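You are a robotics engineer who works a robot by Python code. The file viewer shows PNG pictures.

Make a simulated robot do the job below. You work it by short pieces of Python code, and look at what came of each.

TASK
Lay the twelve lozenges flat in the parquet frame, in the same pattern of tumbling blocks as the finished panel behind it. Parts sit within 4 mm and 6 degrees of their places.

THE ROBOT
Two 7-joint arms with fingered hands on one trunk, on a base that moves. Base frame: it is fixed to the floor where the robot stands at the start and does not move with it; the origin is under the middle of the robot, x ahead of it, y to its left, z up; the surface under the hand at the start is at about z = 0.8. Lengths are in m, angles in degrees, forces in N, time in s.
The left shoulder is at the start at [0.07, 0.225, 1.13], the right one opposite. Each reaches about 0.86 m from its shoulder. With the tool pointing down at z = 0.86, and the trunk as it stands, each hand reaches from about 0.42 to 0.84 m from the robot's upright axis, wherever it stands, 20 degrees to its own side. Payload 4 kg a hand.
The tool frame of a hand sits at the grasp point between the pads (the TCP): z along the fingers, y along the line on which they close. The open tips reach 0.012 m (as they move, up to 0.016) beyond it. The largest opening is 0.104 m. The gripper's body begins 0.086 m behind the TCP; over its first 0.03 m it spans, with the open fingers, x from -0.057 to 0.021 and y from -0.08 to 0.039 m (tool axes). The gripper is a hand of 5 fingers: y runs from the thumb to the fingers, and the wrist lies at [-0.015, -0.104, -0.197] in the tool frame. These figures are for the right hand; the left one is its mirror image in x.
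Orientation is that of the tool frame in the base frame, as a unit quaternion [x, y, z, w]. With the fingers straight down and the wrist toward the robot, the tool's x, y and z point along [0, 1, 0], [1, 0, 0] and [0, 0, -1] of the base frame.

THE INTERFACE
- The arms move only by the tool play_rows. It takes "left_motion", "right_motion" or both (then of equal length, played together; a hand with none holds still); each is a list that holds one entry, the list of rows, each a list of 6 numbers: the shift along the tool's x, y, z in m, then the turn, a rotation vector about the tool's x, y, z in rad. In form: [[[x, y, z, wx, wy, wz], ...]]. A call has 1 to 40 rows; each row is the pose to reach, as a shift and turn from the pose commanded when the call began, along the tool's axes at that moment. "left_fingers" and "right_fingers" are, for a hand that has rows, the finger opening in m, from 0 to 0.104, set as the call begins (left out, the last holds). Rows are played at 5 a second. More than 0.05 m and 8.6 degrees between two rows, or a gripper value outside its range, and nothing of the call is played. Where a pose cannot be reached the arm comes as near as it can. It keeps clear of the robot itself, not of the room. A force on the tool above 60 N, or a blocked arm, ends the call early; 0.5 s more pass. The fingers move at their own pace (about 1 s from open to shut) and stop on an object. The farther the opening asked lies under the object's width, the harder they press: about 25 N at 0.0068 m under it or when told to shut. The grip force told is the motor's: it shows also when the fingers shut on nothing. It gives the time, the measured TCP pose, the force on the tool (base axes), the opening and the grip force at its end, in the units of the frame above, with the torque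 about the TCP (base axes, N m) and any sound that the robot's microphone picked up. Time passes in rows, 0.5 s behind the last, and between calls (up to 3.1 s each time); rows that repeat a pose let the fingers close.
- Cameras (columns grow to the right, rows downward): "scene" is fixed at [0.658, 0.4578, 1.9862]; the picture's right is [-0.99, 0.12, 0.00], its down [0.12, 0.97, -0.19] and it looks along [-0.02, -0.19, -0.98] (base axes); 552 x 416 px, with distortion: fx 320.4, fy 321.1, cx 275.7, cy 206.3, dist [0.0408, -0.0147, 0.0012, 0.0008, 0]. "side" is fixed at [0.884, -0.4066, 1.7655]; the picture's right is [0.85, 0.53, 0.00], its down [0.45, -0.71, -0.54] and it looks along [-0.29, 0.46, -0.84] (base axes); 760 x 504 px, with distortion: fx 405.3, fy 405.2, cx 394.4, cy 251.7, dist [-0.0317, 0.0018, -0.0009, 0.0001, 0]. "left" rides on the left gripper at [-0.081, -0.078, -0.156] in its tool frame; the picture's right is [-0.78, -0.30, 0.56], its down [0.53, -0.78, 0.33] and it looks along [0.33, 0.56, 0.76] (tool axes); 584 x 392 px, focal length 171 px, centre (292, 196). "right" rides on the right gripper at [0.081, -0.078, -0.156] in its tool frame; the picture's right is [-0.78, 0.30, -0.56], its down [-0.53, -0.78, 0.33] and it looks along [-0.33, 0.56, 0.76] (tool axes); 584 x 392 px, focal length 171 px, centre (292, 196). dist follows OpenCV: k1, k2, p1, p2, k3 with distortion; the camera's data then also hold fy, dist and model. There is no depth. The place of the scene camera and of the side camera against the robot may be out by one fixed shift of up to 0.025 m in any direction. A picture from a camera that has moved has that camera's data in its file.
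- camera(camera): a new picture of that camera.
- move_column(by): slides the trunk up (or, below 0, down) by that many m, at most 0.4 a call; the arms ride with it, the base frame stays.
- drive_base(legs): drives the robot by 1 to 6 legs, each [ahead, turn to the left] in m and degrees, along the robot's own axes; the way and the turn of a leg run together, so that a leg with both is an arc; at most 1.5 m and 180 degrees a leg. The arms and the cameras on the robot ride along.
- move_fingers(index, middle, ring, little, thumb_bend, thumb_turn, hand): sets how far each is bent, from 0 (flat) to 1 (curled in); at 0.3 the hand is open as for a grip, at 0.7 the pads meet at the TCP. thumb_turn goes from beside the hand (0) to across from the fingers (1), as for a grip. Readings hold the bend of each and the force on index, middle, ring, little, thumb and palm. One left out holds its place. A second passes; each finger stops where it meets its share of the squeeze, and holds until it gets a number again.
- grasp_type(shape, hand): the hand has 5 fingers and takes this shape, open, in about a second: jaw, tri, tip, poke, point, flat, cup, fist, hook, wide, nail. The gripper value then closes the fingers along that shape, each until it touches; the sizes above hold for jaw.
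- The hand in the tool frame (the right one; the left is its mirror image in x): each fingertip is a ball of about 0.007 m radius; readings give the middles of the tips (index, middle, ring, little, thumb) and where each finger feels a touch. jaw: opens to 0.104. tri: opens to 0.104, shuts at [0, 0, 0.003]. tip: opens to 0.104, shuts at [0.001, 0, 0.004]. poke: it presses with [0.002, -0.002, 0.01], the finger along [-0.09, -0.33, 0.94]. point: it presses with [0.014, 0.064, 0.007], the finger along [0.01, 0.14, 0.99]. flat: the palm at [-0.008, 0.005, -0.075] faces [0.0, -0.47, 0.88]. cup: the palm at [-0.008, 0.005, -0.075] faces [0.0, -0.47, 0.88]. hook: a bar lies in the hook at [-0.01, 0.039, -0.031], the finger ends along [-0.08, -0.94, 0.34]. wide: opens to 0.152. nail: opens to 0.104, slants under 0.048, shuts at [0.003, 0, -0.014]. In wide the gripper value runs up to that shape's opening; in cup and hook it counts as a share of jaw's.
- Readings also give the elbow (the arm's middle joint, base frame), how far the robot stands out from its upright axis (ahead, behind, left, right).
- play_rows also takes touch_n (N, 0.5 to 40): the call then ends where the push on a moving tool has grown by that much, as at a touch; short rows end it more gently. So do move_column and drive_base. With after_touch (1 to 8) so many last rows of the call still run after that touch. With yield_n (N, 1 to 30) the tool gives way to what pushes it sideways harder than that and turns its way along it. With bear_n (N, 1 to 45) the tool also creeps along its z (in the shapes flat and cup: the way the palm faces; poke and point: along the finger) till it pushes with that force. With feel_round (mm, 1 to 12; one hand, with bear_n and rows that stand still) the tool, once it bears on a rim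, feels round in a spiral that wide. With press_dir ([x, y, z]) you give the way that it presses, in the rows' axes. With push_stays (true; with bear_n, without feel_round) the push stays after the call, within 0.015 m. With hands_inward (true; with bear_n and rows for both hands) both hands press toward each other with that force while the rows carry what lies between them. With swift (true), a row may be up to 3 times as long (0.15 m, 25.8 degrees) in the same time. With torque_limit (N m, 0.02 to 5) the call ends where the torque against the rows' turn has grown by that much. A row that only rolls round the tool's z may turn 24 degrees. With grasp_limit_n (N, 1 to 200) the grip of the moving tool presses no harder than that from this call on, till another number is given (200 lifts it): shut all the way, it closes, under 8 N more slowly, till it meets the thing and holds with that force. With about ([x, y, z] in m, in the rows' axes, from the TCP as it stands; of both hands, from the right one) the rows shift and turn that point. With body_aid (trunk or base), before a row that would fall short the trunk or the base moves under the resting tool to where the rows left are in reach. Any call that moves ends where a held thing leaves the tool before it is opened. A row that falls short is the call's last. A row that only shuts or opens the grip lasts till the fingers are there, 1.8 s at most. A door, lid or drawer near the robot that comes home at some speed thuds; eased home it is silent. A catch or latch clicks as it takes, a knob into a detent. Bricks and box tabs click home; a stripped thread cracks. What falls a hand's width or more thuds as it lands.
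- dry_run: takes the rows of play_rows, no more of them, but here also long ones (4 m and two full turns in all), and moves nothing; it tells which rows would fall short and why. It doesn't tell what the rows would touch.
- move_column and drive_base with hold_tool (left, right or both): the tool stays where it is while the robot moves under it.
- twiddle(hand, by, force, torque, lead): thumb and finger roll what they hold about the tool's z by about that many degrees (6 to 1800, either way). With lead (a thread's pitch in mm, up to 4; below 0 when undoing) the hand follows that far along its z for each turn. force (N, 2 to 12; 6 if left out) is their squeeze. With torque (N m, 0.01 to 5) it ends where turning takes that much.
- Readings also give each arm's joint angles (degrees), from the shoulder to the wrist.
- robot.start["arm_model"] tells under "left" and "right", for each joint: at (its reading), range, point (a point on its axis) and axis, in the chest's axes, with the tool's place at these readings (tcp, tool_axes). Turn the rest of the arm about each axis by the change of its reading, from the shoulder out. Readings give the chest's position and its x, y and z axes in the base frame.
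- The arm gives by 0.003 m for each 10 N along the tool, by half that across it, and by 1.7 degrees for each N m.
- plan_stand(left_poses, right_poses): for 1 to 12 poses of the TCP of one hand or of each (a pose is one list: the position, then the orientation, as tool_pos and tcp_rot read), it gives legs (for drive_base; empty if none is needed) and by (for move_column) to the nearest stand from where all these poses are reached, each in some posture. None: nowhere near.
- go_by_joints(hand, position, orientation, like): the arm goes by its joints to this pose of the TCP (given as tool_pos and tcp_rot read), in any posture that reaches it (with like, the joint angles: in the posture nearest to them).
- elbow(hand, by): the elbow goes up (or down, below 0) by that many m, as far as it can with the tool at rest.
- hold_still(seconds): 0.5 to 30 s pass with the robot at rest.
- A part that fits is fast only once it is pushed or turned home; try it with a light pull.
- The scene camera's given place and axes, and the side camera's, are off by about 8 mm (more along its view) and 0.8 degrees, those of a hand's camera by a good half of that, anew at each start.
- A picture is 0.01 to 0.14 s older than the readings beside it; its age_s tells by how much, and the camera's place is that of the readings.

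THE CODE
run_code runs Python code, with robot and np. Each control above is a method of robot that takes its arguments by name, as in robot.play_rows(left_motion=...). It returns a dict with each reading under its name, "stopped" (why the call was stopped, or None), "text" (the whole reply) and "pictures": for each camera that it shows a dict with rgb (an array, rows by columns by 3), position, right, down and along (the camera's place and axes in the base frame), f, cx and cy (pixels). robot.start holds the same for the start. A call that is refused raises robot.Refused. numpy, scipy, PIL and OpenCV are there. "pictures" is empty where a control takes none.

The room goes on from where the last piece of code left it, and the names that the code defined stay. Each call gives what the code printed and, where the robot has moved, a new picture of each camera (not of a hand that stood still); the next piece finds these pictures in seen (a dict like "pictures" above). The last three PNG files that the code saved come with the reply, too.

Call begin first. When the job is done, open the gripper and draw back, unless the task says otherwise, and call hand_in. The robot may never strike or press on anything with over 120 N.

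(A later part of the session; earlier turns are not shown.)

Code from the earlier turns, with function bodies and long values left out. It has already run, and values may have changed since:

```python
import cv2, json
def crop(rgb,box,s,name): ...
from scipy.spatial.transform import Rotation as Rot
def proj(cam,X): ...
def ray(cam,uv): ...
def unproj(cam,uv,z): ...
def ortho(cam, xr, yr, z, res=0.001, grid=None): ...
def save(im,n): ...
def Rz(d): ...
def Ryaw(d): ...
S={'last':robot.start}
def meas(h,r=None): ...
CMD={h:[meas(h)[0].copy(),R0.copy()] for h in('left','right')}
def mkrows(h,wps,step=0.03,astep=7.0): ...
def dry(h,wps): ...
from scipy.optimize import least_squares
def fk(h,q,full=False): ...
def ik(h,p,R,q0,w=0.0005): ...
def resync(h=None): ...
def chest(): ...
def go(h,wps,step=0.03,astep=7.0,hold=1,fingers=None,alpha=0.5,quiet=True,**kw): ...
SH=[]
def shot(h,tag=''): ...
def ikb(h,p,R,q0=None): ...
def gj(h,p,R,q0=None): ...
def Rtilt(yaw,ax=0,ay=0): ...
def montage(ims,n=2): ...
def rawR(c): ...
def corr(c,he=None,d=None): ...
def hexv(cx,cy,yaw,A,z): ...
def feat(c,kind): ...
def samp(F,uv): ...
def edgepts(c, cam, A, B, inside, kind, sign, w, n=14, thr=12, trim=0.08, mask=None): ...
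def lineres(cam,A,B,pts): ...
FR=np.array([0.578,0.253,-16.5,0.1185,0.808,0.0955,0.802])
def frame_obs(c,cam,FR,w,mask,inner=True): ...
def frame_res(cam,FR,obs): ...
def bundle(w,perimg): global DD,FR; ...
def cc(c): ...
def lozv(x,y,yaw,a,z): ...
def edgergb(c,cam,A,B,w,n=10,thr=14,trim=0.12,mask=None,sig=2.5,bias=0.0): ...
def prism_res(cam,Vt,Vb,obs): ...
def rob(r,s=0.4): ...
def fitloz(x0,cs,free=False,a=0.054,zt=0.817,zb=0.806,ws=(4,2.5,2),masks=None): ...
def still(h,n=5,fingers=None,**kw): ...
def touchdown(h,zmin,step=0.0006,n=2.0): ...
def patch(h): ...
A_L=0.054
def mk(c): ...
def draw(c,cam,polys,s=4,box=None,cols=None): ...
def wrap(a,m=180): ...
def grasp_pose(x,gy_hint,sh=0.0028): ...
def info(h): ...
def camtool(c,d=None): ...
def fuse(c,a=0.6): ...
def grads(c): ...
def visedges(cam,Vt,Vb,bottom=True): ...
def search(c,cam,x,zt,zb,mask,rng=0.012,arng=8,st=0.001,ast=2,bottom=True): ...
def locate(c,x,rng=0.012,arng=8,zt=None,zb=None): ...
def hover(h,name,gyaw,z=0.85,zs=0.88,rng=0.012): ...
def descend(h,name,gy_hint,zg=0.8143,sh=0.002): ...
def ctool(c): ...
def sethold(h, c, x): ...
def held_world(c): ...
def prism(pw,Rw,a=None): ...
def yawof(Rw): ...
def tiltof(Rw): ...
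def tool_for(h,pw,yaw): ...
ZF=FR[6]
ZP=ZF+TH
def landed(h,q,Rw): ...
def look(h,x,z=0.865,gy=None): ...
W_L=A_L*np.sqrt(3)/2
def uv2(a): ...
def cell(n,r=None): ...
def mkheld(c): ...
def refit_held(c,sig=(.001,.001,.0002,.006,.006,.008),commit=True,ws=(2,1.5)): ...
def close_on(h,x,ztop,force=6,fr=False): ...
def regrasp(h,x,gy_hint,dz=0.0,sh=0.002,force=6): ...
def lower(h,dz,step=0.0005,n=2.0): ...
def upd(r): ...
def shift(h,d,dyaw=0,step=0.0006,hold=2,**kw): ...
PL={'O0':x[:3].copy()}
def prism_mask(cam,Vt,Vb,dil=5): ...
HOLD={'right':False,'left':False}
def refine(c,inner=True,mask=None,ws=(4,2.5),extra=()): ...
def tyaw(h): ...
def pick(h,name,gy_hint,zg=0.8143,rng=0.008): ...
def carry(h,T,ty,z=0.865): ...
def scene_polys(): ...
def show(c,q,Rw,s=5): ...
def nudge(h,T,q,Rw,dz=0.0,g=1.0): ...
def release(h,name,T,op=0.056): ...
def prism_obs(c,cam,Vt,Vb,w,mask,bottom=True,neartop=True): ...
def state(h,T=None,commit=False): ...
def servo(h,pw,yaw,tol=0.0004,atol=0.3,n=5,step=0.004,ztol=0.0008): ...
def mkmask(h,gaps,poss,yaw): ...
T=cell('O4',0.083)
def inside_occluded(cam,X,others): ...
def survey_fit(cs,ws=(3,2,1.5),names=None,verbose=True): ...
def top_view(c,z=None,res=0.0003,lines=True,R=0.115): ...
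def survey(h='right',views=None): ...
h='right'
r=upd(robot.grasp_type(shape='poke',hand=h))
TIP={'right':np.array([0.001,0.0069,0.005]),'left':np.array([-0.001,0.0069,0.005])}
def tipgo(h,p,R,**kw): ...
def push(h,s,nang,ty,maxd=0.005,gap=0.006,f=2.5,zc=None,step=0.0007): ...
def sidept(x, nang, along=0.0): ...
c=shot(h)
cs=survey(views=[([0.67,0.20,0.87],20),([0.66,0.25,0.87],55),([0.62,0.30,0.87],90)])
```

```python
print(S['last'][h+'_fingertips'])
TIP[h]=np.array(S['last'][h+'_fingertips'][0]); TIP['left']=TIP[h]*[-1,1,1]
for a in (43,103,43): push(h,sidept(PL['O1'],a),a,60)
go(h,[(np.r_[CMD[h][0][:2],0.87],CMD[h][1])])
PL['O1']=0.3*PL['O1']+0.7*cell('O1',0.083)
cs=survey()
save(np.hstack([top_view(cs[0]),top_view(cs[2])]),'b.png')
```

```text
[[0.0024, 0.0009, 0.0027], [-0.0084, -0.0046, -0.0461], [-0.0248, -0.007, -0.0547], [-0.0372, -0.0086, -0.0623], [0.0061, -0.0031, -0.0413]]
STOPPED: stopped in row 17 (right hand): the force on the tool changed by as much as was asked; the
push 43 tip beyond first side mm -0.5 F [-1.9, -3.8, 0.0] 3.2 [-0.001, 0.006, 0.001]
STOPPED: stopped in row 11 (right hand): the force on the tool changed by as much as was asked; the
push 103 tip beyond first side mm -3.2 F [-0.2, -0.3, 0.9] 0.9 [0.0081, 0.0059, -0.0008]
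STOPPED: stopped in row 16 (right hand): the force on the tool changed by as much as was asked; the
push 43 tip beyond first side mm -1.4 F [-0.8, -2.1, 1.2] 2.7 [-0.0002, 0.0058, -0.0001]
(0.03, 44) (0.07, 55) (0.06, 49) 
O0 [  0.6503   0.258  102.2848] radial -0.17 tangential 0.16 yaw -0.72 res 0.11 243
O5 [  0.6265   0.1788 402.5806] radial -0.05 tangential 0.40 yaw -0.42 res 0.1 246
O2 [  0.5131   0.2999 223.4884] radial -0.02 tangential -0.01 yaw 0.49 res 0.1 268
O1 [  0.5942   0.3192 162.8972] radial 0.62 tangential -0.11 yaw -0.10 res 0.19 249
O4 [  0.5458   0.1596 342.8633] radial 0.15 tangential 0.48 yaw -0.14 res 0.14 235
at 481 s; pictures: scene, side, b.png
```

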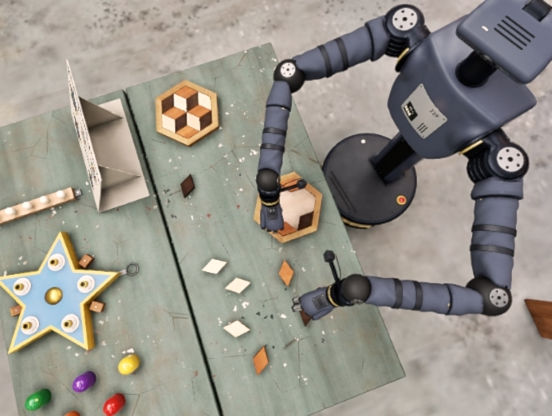

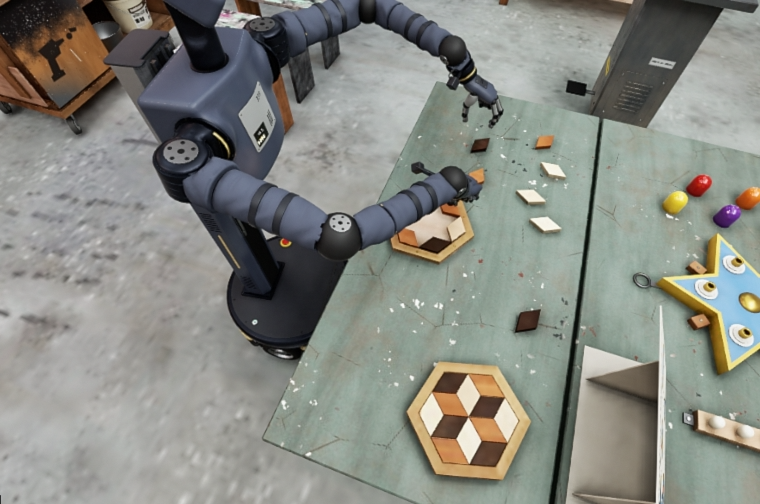

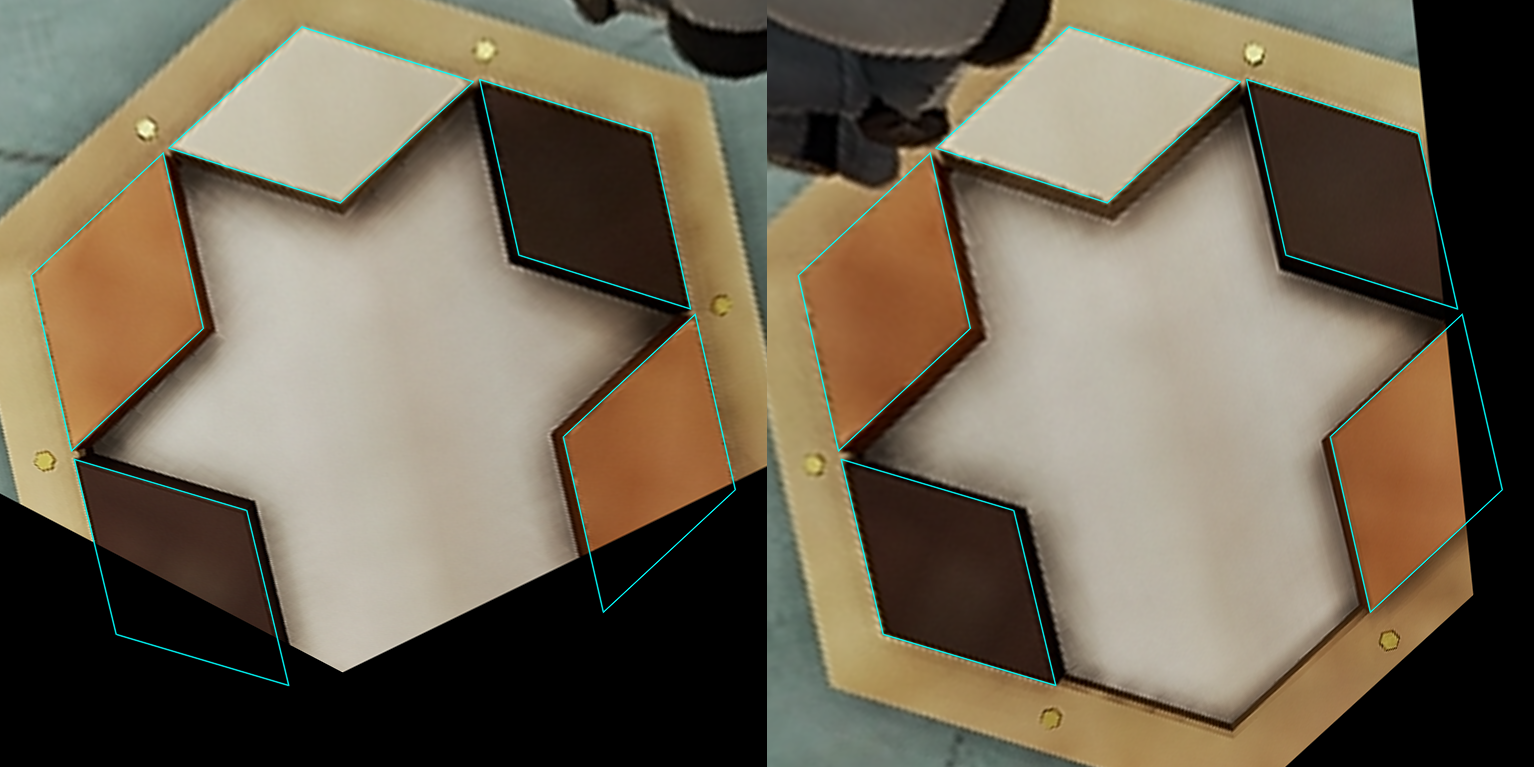

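```python
for name,angs,ty in(('O2',(103,163),60),('O0',(43,-17),50),('O5',(-17,-77),40)):
    for a in angs: push(h,sidept(PL[name],a),a,ty,maxd=0.004)
go(h,[(np.r_[CMD[h][0][:2],0.87],CMD[h][1])])
cs=survey()
```

```text
STOPPED: stopped in row 10 (right hand): the force on the tool changed by as much as was asked; the
push 103 tip beyond first side mm -2.0 F [0.2, -0.6, 0.3] 0.6 [0.0073, 0.0084, -0.0019]
STOPPED: stopped in row 13 (right hand): the force on the tool changed by as much as was asked; the
push 163 tip beyond first side mm 0.3 F [0.3, 0.3, 0.2] 0.3 [0.0088, 0.0019, -0.0006]
STOPPED: stopped in row 14 (right hand): the force on the tool changed by as much as was asked; the
push 43 tip beyond first side mm -0.9 F [-2.4, -1.8, 1.8] 3.3 [0.002, 0.0065, -0.0006]
STOPPED: stopped in row 15 (right hand): the force on the tool changed by as much as was asked; the
push -17 tip beyond first side mm 0.4 F [-1.9, -0.1, 0.3] 2.3 [-0.003, 0.0067, 0.0006]
STOPPED: stopped in row 12 (right hand): the force on the tool changed by as much as was asked; the
push -17 tip beyond first side mm -0.1 F [-1.8, 0.7, -0.1] 1.5 [-0.0032, 0.0061, 0.0032]
STOPPED: stopped in row 15 (right hand): the force on the tool changed by as much as was asked; the
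push -77 tip beyond first side mm 3.2 F [-1.4, 1.5, 0.3] 1.8 [-0.0023, -0.001, 0.0045]
(0.03, 44) (0.07, 56) (0.06, 49) 
O0 [  0.651    0.2579 102.9211] radial 0.44 tangential -0.11 yaw -0.08 res 0.1 256
O5 [  0.6267   0.1782 402.9617] radial 0.53 tangential 0.08 yaw -0.04 res 0.1 247
O2 [  0.5128   0.3003 223.0311] radial 0.39 tangential -0.06 yaw 0.03 res 0.11 268
O1 [  0.5941   0.3192 163.0038] radial 0.60 tangential -0.04 yaw 0.00 res 0.23 260
O4 [  0.5457   0.1595 343.1057] radial 0.25 tangential 0.41 yaw 0.11 res 0.14 212
at 536 s; pictures: scene, side
```

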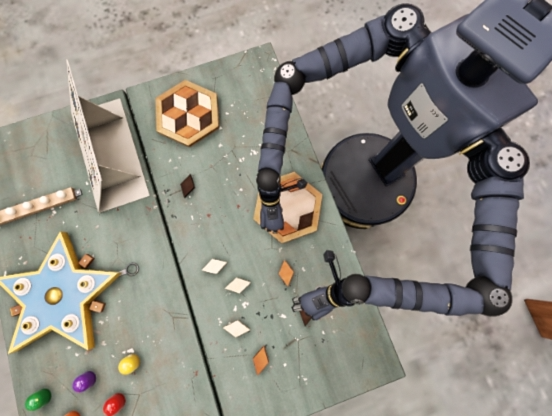

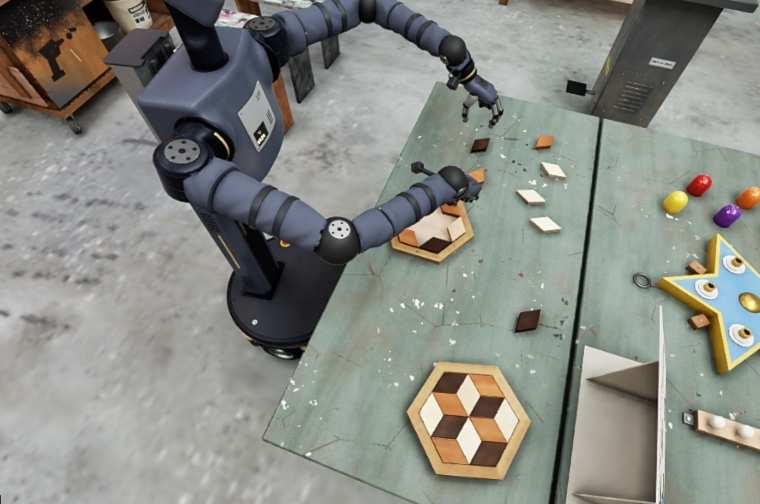

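```python
def park(h):
    p,R=CMD[h]
    if h=='right': go(h,[(np.r_[p[:2],max(p[2],0.90)],R),([0.62,0.15,0.92],Ryaw(45)),([0.66,-0.05,0.96],Ryaw(23))])
    else: go(h,[(np.r_[p[:2],max(p[2],0.90)],R),([0.57,0.38,0.93],Ryaw(5)),([0.55,0.55,0.96],Ryaw(15))])
park('right'); h='left'
save(pick('left','O2',-30),'a.png')
```

```text
left pos [0.6074 0.4759 0.8458] err mm [-0.1 -0.3  0.8] deg [ 0.06 -0.1   0.1 ] F [0.3, -0.3, -0.7] gap 0.0621 q [73.0, 36.9, -82.9, 60.9, 102.0, -49.4, -38.3]
O2 was [ 0.6075  0.4762 90.    ] now [ 0.6072  0.4768 90.5708] 0.18 78
at [0.6053 0.4741 0.8139] [0.6065 0.4736 0.8145] want [0.6072 0.4751] 0.8143
left p [0.6066, 0.4734, 0.8144] F [-0.4, 0.2, 0.0] gap 0.0416 grip 6.2 ff [3.6, 3.0, 0.0, 0.2, 6.6, 0.0] 
   tips [[-8.9, 25.8, 4.3], [8.2, 25.2, 3.1], [0.0, -31.2, 3.2]] touch [[-0.0083, 0.0207, 0.0038], [0.0083, 0.0212, 0.0038], None, None, [-0.0001, -0.0262, 0.003]]
held [ 2.0363 -1.8095 -0.6996] before y 1.1 refit [-1.82  0.54  0.  ] 0.35 (0.1, [(0, 1, 20), (1, 1, 13), (0, 2, 19), (0, 3, 3)])
left p [0.6062, 0.4754, 0.8601] F [0.0, -0.1, 0.1] gap 0.0416 grip 5.9 ff [3.4, 2.9, 0.0, 0.0, 6.5, 0.0] 
   tips [[-8.9, 25.8, 4.3], [8.2, 25.2, 3.1], [0.0, -31.2, 3.2]] touch [[-0.0087, 0.021, 0.0038], [0.0091, 0.0213, 0.0042], None, None, [0.0002, -0.0256, 0.0029]]
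lifted refit [ 0.26  0.49 -0.02] [-0.2  0. ] 0.16
at 550 s; pictures: scene, right, left, side, a.png
```

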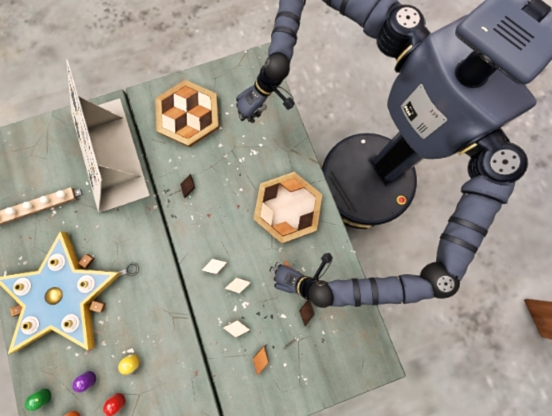

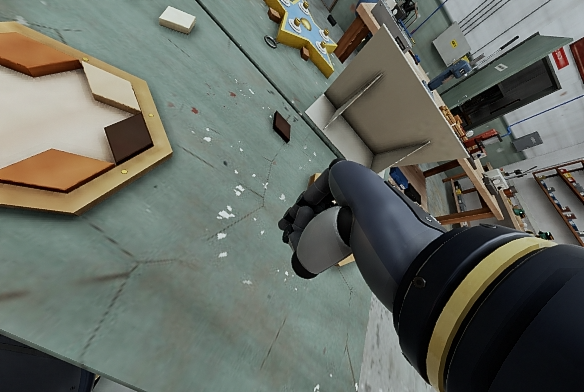

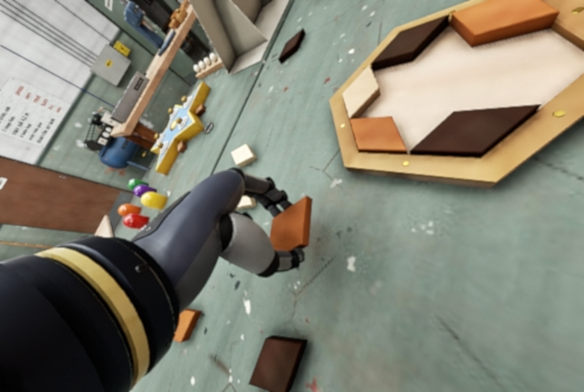

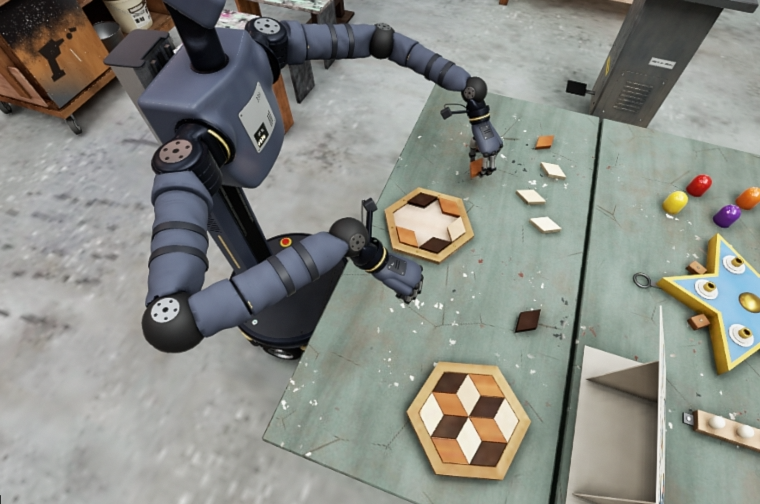

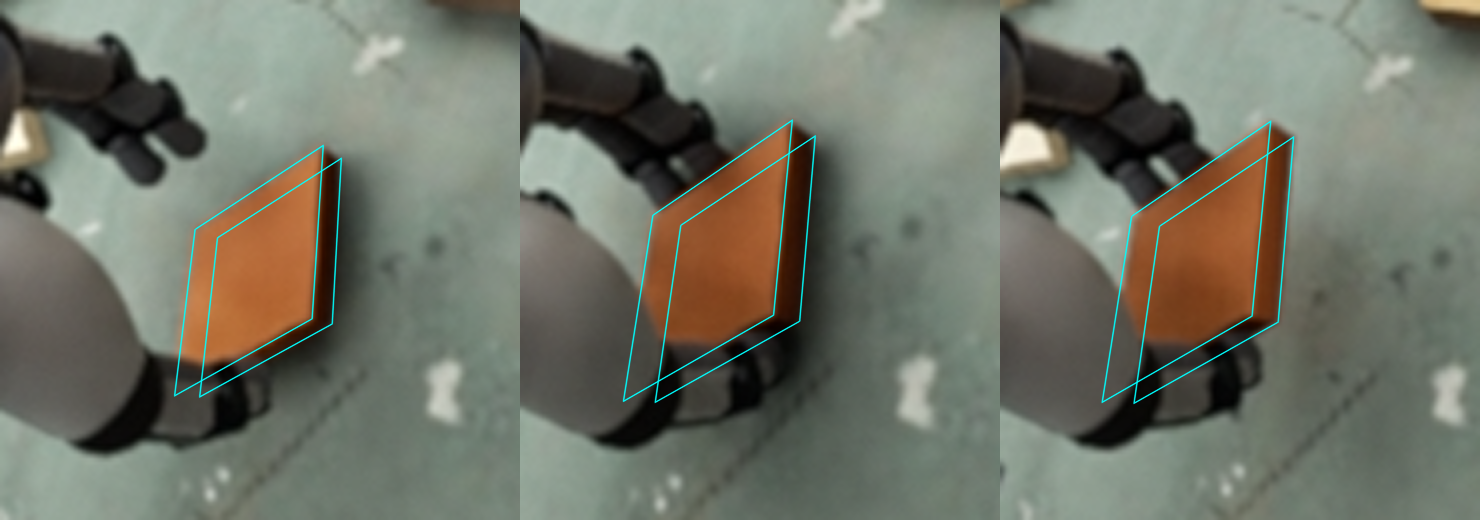

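```python
T=cell('S0',0.0480)
carry(h,T,43)
c=SH[-1]; print(refit_held(c,commit=False)[2:])
c,q,Rw=servo(h,[T[0],T[1],ZP+0.0165],T[2],step=0.006,tol=0.0005,atol=0.35)
save(show(c,q,Rw,6),'a.png')
```

```text
left pos [0.618  0.2236 0.863 ] err mm [-0.7 -0.9 -1.3] deg [-0.3  -0.12 -0.13] F [-0.5, -0.3, -0.4] gap 0.0416 q [75.3, 6.7, -91.8, 82.0, 39.0, -89.5, 98.4]
tool yaw 42.58478718509929
(array([-0.    , -0.0002, -0.    ,  0.0024,  0.0003,  0.0006]), (0.12, [(1, 0, 2), (0, 1, 20), (1, 1, 19), (0, 2, 18), (0, 3, 1)]))
 err [0.46 0.62 0.02] -0.04 tilt [-0.2 -0.3] (refit [-0.13 -0.71 -0.03] -0.67 0.26 ) frame (0.05, 37) F [0.2, -0.4, -0.1]
 err [ 0.59 -0.26  0.31] -0.04 tilt [0.4 0.1] (refit [-0.17 -0.79 -0.03] -0.53 0.24 ) frame (0.07, 38) F [-0.7, 0.5, -0.4]
 err [-0.13  0.51  0.19] -0.08 tilt [0.3 0.1] (refit [ 0.2  -0.96 -0.03] -0.11 0.13 ) frame (0.08, 38) F [0.5, -0.2, -0.5]
 err [ 0.18 -0.19 -0.2 ] 0.44 tilt [-0.2 -0.3] (refit [ 0.1  -0.78 -0.04] -0.22 0.22 ) frame (0.04, 36) F [-0.4, -0.2, 0.4]
 err [0.52 0.21 0.5 ] -0.09 tilt [-0.1  0.2] (refit [ 0.15 -0.95 -0.02] -0.2 0.15 ) frame (0.08, 38) F [-0.1, -0.1, -1.0]
at 558 s; pictures: scene, left, side, a.png
```

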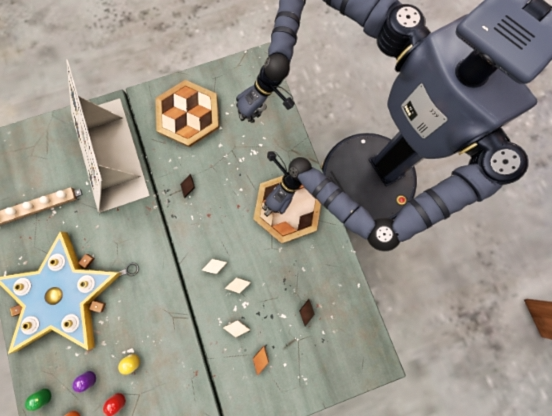

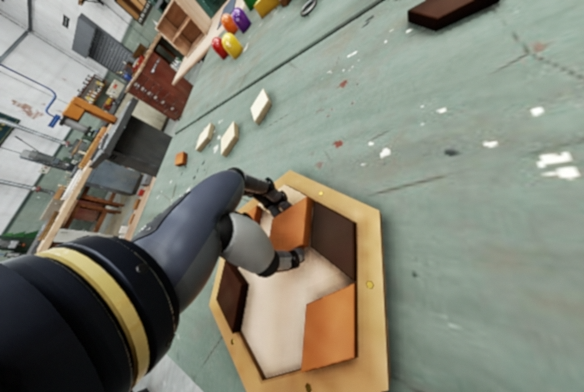

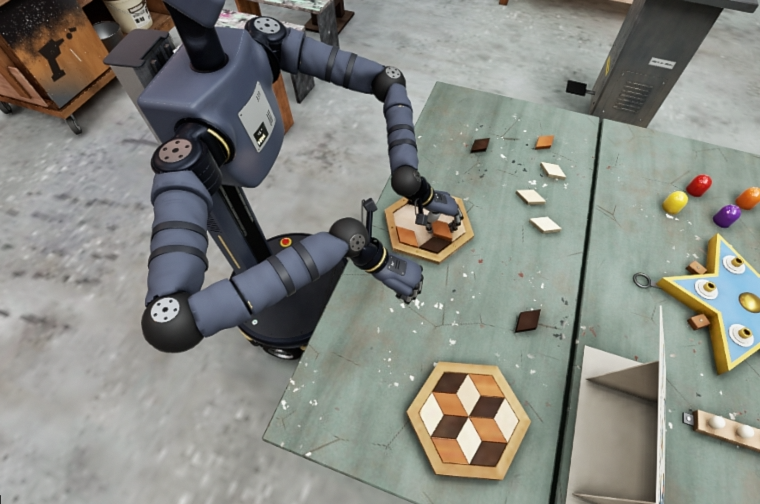

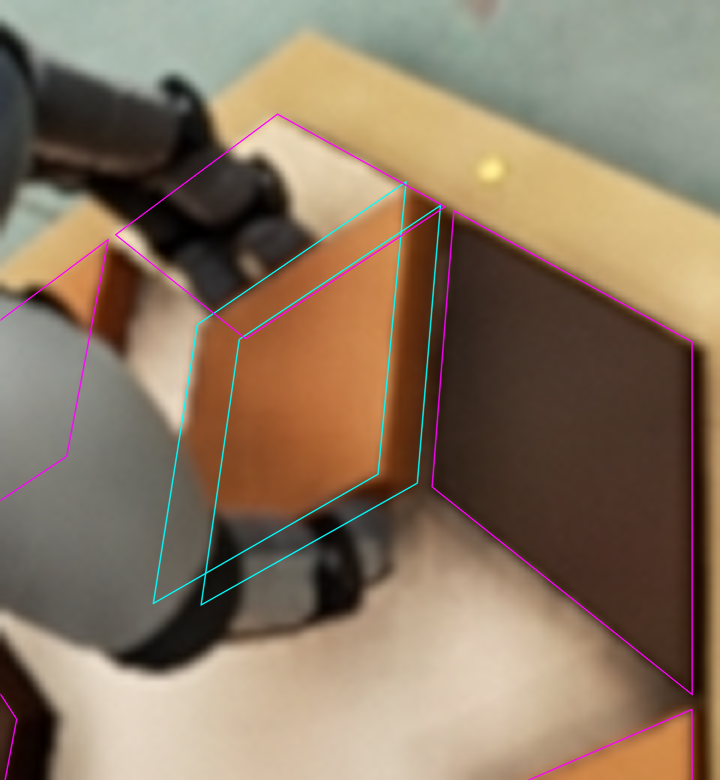

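```python
shift(h,[-0.0005,0,0])
r=lower(h,0.009,step=0.0004)
c,q,Rw=state(h,T); save(show(c,q,Rw,6),'a.png')
```

```text
STOPPED: stopped in row 8 (left hand): the force on the tool changed by as much as was asked; the c
left p [0.6179, 0.2228, 0.8372] F [0.0, -0.5, 0.5] gap 0.0416 grip 5.8 ff [3.9, 3.0, 0.0, 0.0, 6.1, 0.1] 
   tips [[-8.2, 26.5, 3.8], [8.4, 26.7, 3.6], [0.1, -32.3, 2.7]] touch [[-0.0092, 0.0218, 0.0055], [0.0085, 0.0212, 0.0044], None, None, [-0.0003, -0.0258, 0.0029]]
piece [0.6155 0.2246] yaw 162.83 height 14.41 tilt [-0.1  0.1] (refit [ 0.16 -0.91 -0.01] -0.25 res 0.15) frame (0.09, 36) | off [-0.06 -0.56] -0.17
at 561 s; pictures: scene, side, a.png
```

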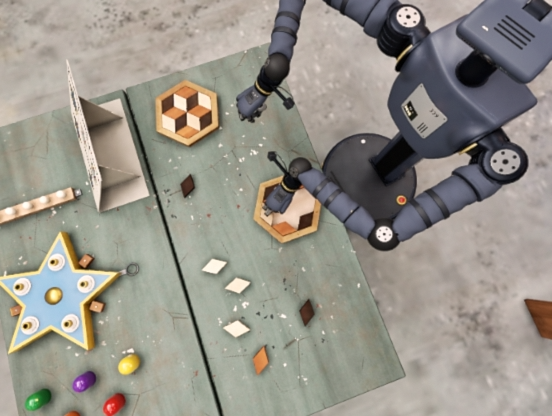

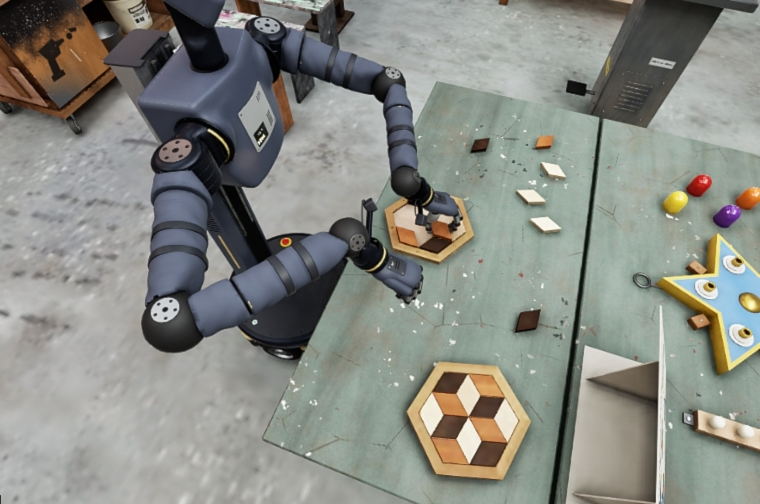

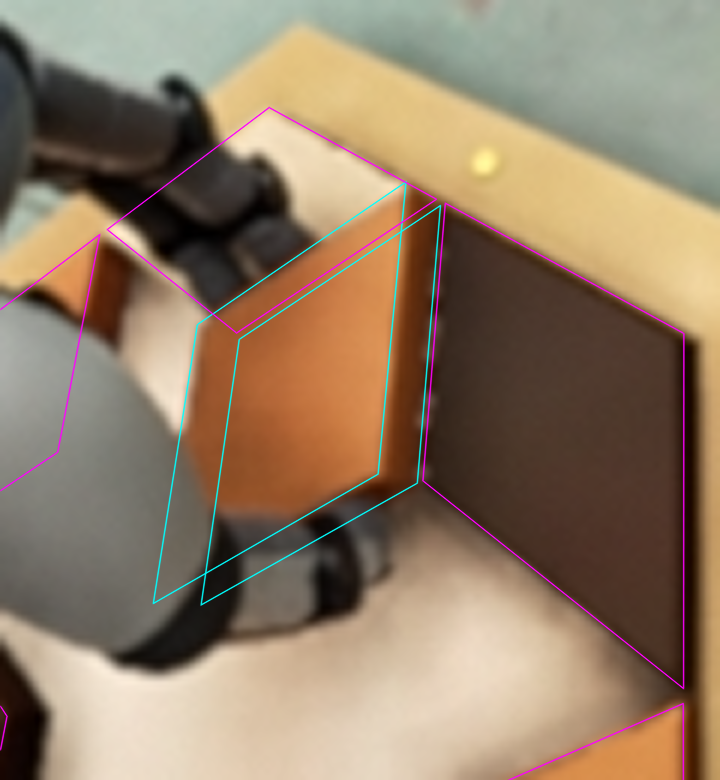

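```python
def tilt(h,deg,piv=(0,0.028,0.012),step=1.0,n=2.5,d=(0,0,0)):
    # thumb side down, about the finger nails
    p,R=CMD[h]; piv=np.array(piv); wps=[]; N=int(np.ceil(abs(deg)/step))
    for i in range(1,N+1):
        Ri=R@Rot.from_rotvec([-np.radians(deg*i/N),0,0]).as_matrix(); wps.append((p+R@piv-Ri@piv+np.array(d)*i/N,Ri))
    r=go(h,wps,hold=2,alpha=0,touch_n=n); info(h); return r
def corners(q,Rw):
    Vt,Vb=prism(q,Rw); return ((Vb[:,2]-ZF)*1000).round(1)
def gaps(q,Rw,skip=()):
    # smallest gap to each neighbour, for the part of the piece below their tops and for the whole bottom face
    Vt,Vb=prism(q,Rw); out={}
    for n,x in PL.items():
        if n in skip: continue
        V=lozv(*x[:3],A_L,0)[:,:2]; best=-1
        for P_,Q_ in((V,Vb[:,:2]),(Vb[:,:2],V)):
            for k in range(4):
                e=P_[(k+1)%4]-P_[k]; nr=np.array([e[1],-e[0]])/np.linalg.norm(e)
                if nr@(P_[k]-P_.mean(0))<0: nr=-nr
                best=max(best,((Q_-P_[k])@nr).min())
        if best<0.006: out[n]=round(best*1000,2)
    out['wall']=round(float(min(0.0957-((Vb[:,:2]-FR[:2])@uv2(FR[2]+60*j)).max() for j in range(6)))*1000,2)
    return {k:float(v) for k,v in out.items()}
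shift(h,[-0.0008,0.001,0.0005]); c,q,Rw=state(h,T); print(corners(q,Rw),gaps(q,Rw))
tilt(h,7); c,q,Rw=state(h,T); print(corners(q,Rw),gaps(q,Rw))
save(show(c,q,Rw,6),'a.png')
```

```text
piece [0.614  0.2254] yaw 162.90 height 15.02 tilt [-0.1  0.1] (refit [-0.11 -0.59 -0.04] -0.17 res 0.23) frame (0.06, 35) | off [-1.54  0.19] -0.10
[14.9 15.  15.1 15. ] {'O0': 2.43, 'O5': 2.0, 'wall': 2.43}
left p [0.6158, 0.2247, 0.8327] F [-0.2, -0.7, 0.2] gap 0.0414 grip 5.8 ff [2.9, 3.2, 0.1, 0.1, 5.9, 0.0] 
   tips [[-9.0, 26.2, 3.9], [7.7, 26.1, 3.8], [0.1, -32.3, 2.7]] touch [[-0.0091, 0.0205, 0.0038], [0.0093, 0.0207, 0.0043], None, None, [-0.0002, -0.0263, 0.0035]]
piece [0.613 0.225] yaw 162.72 height 11.17 tilt [-5.1 -4.7] (refit [ 0.35 -1.03 -0.04] -0.05 res 0.15) frame (0.06, 36) | off [-2.59 -0.19] -0.28
[ 8.4  8.5 14.1 14.1] {'O0': 1.92, 'O5': 2.66, 'wall': 2.58}
at 564 s; pictures: scene, left, side, a.png
```

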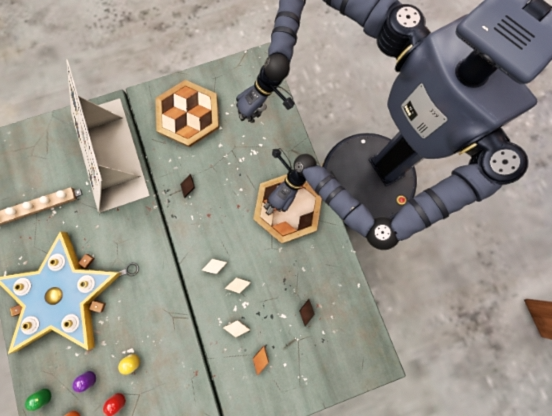

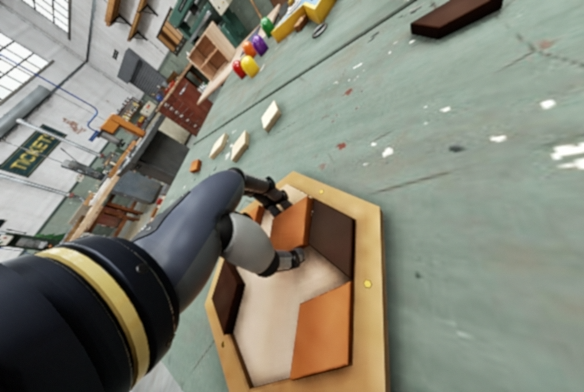

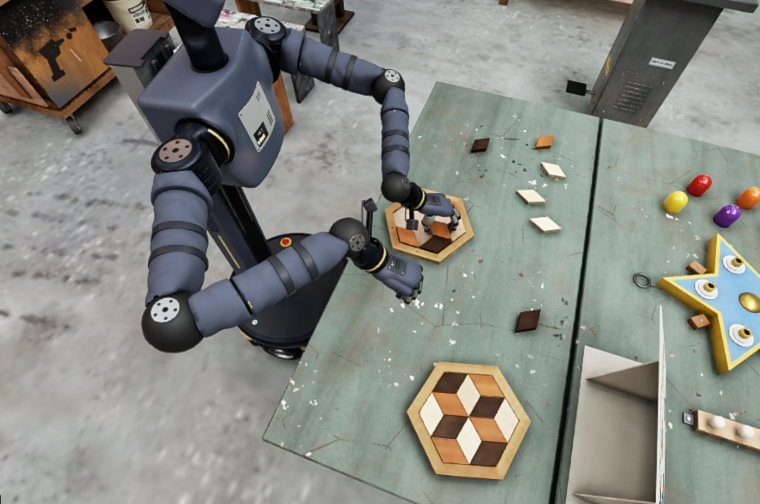

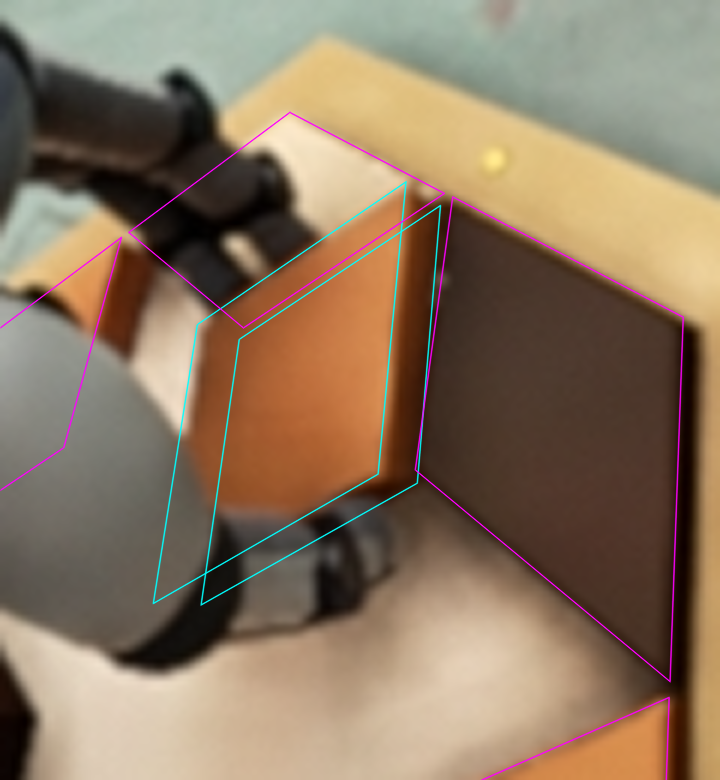

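```python
def release(h,name,T,op=0.055):
    still(h,4,op); HOLD[h]=False; info(h)
    shift(h,[0,0,0.018],step=0.004,hold=0)
    p=CMD[h][0].copy(); p[2]=0.868; go(h,[(p,Ryaw(tyaw(h)))],step=0.01,astep=3,hold=2,alpha=0,fingers=0.062)
    c=shot(h); refine(c,extra=[T]); fuse(c); x,m,n=locate(c,T,0.005,4,ZP,ZF); PL[name]=x[:3].copy()
    print('LIES',name,x[:3],'off',((x[:2]-T[:2])*1000).round(2),round(wrap(x[2]-T[2]),2),round(m,2),n)
    return draw(c,cc(c),scene_polys(),s=5,box=(205,165,335,295) if h=='right' else (249,165,379,295))
save(release(h,'S0',T),'a.png')
park('left'); cs=survey(views=[([0.64,0.13,0.90],20),([0.67,0.20,0.87],20),([0.66,0.25,0.87],55),([0.62,0.30,0.87],90)])
save(np.hstack([top_view(cs[1]),top_view(cs[3])]),'b.png')
```

```text
left p [0.6156, 0.2248, 0.8326] F [0.7, 0.1, -0.2] gap 0.056 grip 0.1 ff [0.1, 0.0, 0.1, 0.0, 0.0, 0.0] 
   tips [[-8.3, 33.9, 3.6], [7.2, 34.7, 4.8], [-0.1, -35.7, 3.0]] touch None
LIES S0 [  0.6172   0.2257 -14.1319] off [1.67 0.49] 2.87 0.12 65
(0.03, 70) (0.03, 44) (0.09, 57) (0.06, 49) 
O0 [  0.6511   0.2585 103.4295] radial 0.72 tangential 0.47 yaw 0.43 res 0.15 291
O5 [  0.6267   0.1784 403.224 ] radial 0.39 tangential 0.24 yaw 0.22 res 0.11 257
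O2 [  0.5128   0.3003 222.9934] radial 0.41 tangential -0.08 yaw -0.01 res 0.11 357
O1 [  0.5942   0.3192 162.9913] radial 0.61 tangential -0.09 yaw -0.01 res 0.21 357
O4 [  0.5458   0.1597 343.0122] radial 0.02 tangential 0.46 yaw 0.01 res 0.22 273
S0 [  0.6164   0.2254 -14.6404] radial 1.01 tangential 0.48 yaw 2.36 res 0.42 309
at 578 s; pictures: scene, right, left, side, a.png, b.png
```

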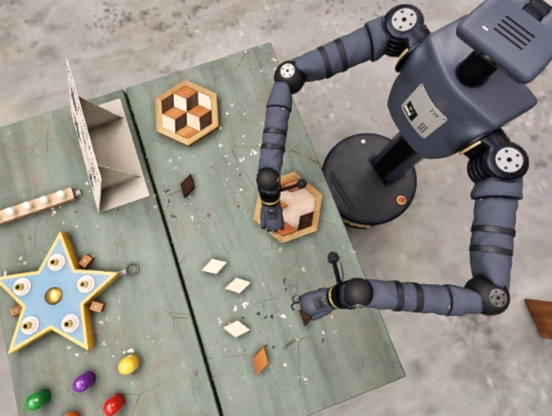

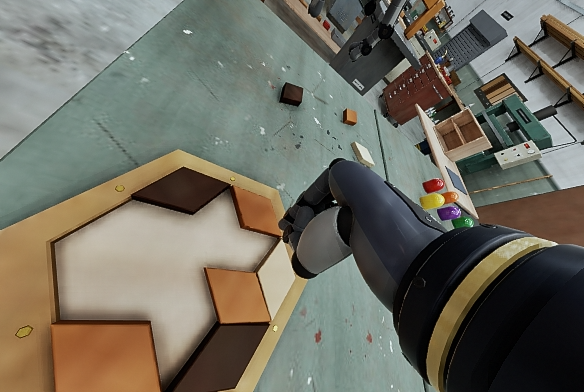

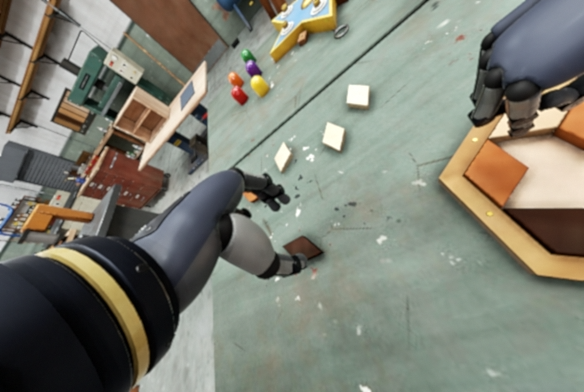

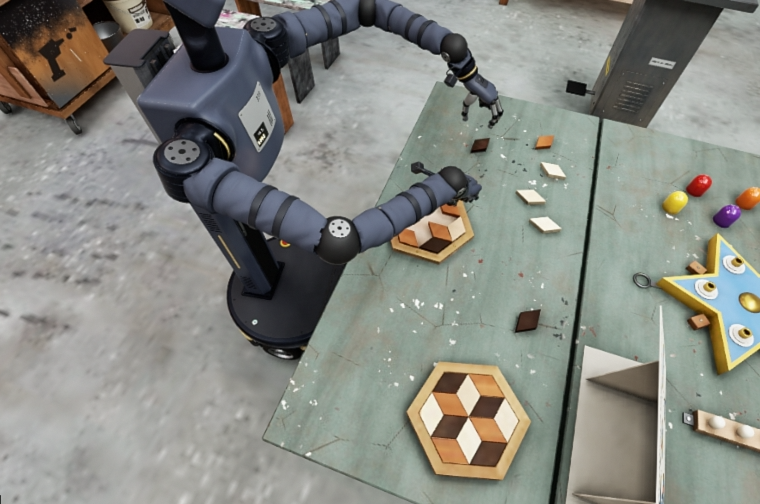

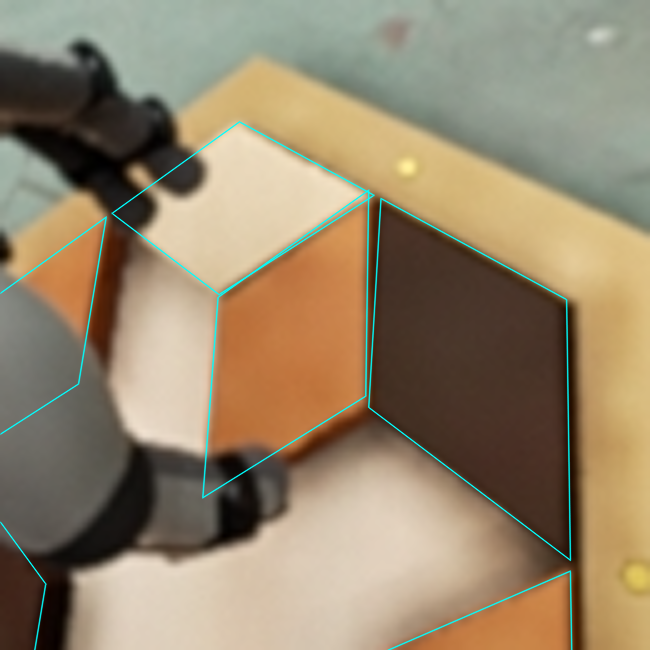

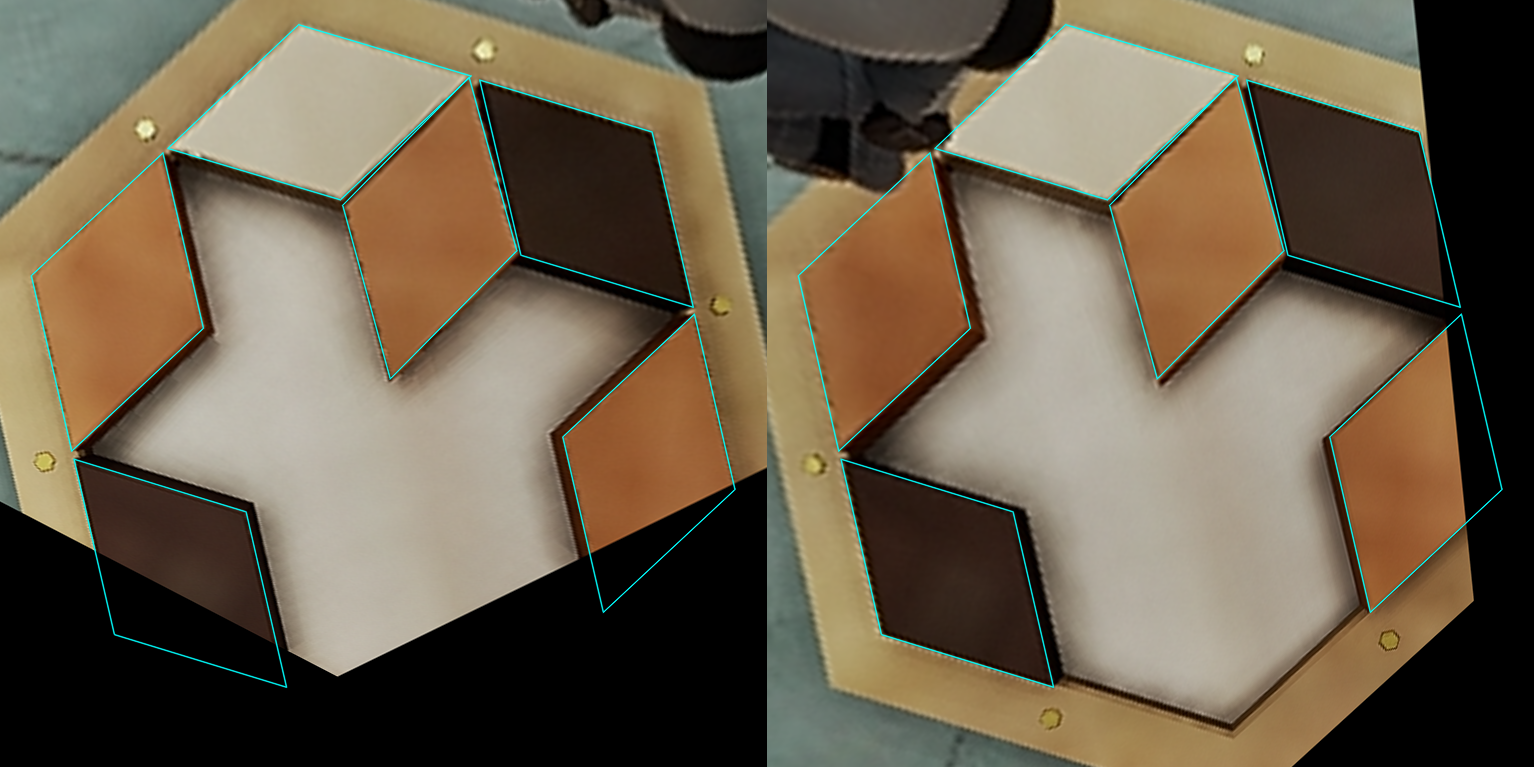

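```python
COL={'O0':'W','O3':'W','S2':'W','S5':'W','O1':'O','O4':'O','S0':'O','S3':'O','O2':'D','O5':'D','S1':'D','S4':'D'}
def featr(c):
    if 'f_r' not in c: c['f_r']=c['rgb'][...,0].astype(np.float32)
    return c['f_r']
_feat=feat
def feat(c,kind): return featr(c) if kind=='r' else _feat(c,kind)
def six(x):
    x=np.r_[x,np.zeros(6-len(x))]
    Rw=Rot.from_rotvec([x[4],x[5],0]).as_matrix()@Rz(x[2]); return prism(np.array([x[0],x[1],ZP+x[3]]),Rw)
def laid_obs(c,cam,name,x,w):
    Vt,Vb=six(x); ctr=Vt.mean(0); ob=[]; m=mk(c); dark=COL[name]=='D'
    for k in range(4):
        A,B=Vt[k],Vt[(k+1)%4]; nrm=np.r_[B[1]-A[1],A[0]-B[0],0]; nrm/=np.linalg.norm(nrm); out=(A+B)/2+nrm*0.012
        wall=np.max([(out[:2]-FR[:2])@uv2(FR[2]+60*j) for j in range(6)])>FR[5]
        nb=any(cv2.pointPolygonTest((lozv(*y[:3],A_L,0)[:,:2]*1000).astype(np.float32),tuple(map(float,out[:2]*1000)),False)>0 for n2,y in PL.items() if n2!=name)
        dd=(cam['position']-A)@nrm; p=[]; t=0
        if wall and dd<-0.035: p=edgergb(c,cam,A,B,w,mask=m)
        elif wall or nb or dd>0:
            if not dark: p=edgepts(c,cam,A,B,ctr,'r',1,w,n=20,thr=10,mask=m)
            elif not(wall or nb):
                t=1; p=edgepts(c,cam,Vb[k],Vb[(k+1)%4],Vb.mean(0),'r',-1,w,n=20,thr=10,mask=m)
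        else: p=edgergb(c,cam,A,B,w,mask=m)
        if len(p): ob.append((t,k,p))
    return ob
def survey_fit(cs,ws=(2.5,2,1.5),names=None):
    cams=[cc(c) for c in cs]
    for name in (names or list(PL)):
        x=np.array(PL[name][:3],float)
        f=lambda y: np.concatenate([prism_res(cam,*six(y),o) for cam,o in zip(cams,OB)])
        for w in ws:
            OB=[laid_obs(c,cam,name,x,w) for c,cam in zip(cs,cams)]
            x=least_squares(lambda y: np.r_[rob(f(y),0.4),(y-x)/[.003,.003,3]],x,x_scale=[.001,.001,1]).x
        r=f(x); x6=np.r_[x,0,0,0]
        for w in ws[1:]:
            OB=[laid_obs(c,cam,name,x6,w) for c,cam in zip(cs,cams)]
            x6=least_squares(lambda y: np.r_[rob(f(y),0.4),(y-np.r_[x,0,0,0])/[.003,.003,3,.002,.03,.03]],x6,x_scale=[.001,.001,1,.001,.01,.01]).x
        T=cell(name,0.0835 if name[0]=='O' else 0.048); x[2]=T[2]+wrap(x[2]-T[2]); PL[name]=x
        th=FR[2]+60*int(name[1])+(30 if name[0]=='O' else 0); e=(x[:2]-T[:2])*1000
        print(name,'radial %5.2f tang %5.2f yaw %5.2f'%(e@uv2(th),e@uv2(th+90),x[2]-T[2]),'res %.2f'%np.median(abs(r)),len(r),' corner heights',((six(x6)[0][:,2]-ZP)*1000).round(1))
survey_fit(cs)
```

```text
O0 radial  0.22 tang  0.49 yaw  0.47 res 0.15 279  corner heights [-1.3 -0.8 -0.7 -1.2]
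O5 radial -0.11 tang  0.09 yaw  0.09 res 0.06 208  corner heights [ 0.1 -0.1 -0.6 -0.3]
O2 radial -0.16 tang -0.06 yaw -0.04 res 0.08 260  corner heights [ 0.8  0.5 -0.   0.3]
O1 radial  0.20 tang -0.22 yaw -0.01 res 0.16 278  corner heights [ 1.1  0.  -1.   0.1]
O4 radial -0.47 tang  0.54 yaw -0.08 res 0.27 229  corner heights [-1.   1.3  0.7 -1.7]
S0 radial -0.06 tang -0.12 yaw  1.42 res 0.26 313  corner heights [-1.6 -1.5  0.  -0.1]
at 578 s; pictures: none, as the robot has not moved
```

```python
park('right'); h='left'
save(pick('left','D4',13,zg=0.8148),'a.png')
```

```text
left pos [0.5519 0.6194 0.8448] err mm [-0.2  1.5 -0.2] deg [ 0.32  0.04 -0.25] F [0.6, 0.3, 0.2] gap 0.062 q [73.4, 51.1, -87.0, 69.1, 75.0, -41.0, 14.4]
D4 was [ 0.5521  0.6179 73.4   ] now [ 0.5527  0.6188 73.5369] 0.25 90
at [0.5537 0.621  0.8144] [0.5544 0.6206 0.8133] want [0.5523 0.6211] 0.8148
left p [0.5545, 0.6207, 0.8133] F [0.8, 0.4, 0.4] gap 0.0419 grip 5.7 ff [2.7, 3.3, 0.0, 0.0, 6.1, 0.1] 
   tips [[-8.4, 27.4, 4.1], [9.3, 26.7, 4.6], [0.9, -31.1, 3.3]] touch [[-0.0097, 0.0223, 0.0036], [0.0086, 0.022, 0.0043], None, None, [-0.0002, -0.0251, 0.0027]]
held [-1.7141 -1.3376 -0.6953] before y -1.4 refit [-0.07  0.19  0.  ] 0.35 (0.39, [(0, 1, 13), (1, 1, 8), (1, 2, 20), (0, 3, 8)])
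left p [0.552, 0.6212, 0.8604] F [-0.4, 0.4, -0.4] gap 0.0419 grip 6.1 ff [2.8, 3.3, 0.0, 0.0, 6.1, 0.0] 
   tips [[-8.4, 27.4, 4.1], [9.3, 26.7, 4.6], [0.9, -31.1, 3.3]] touch [[-0.0094, 0.0216, 0.0038], [0.0086, 0.0212, 0.0039], None, None, [0.0004, -0.0243, 0.003]]
lifted refit [ 0.07  0.66 -0.03] [0.2 0.2] 0.12
at 592 s; pictures: scene, right, left, side, a.png
```

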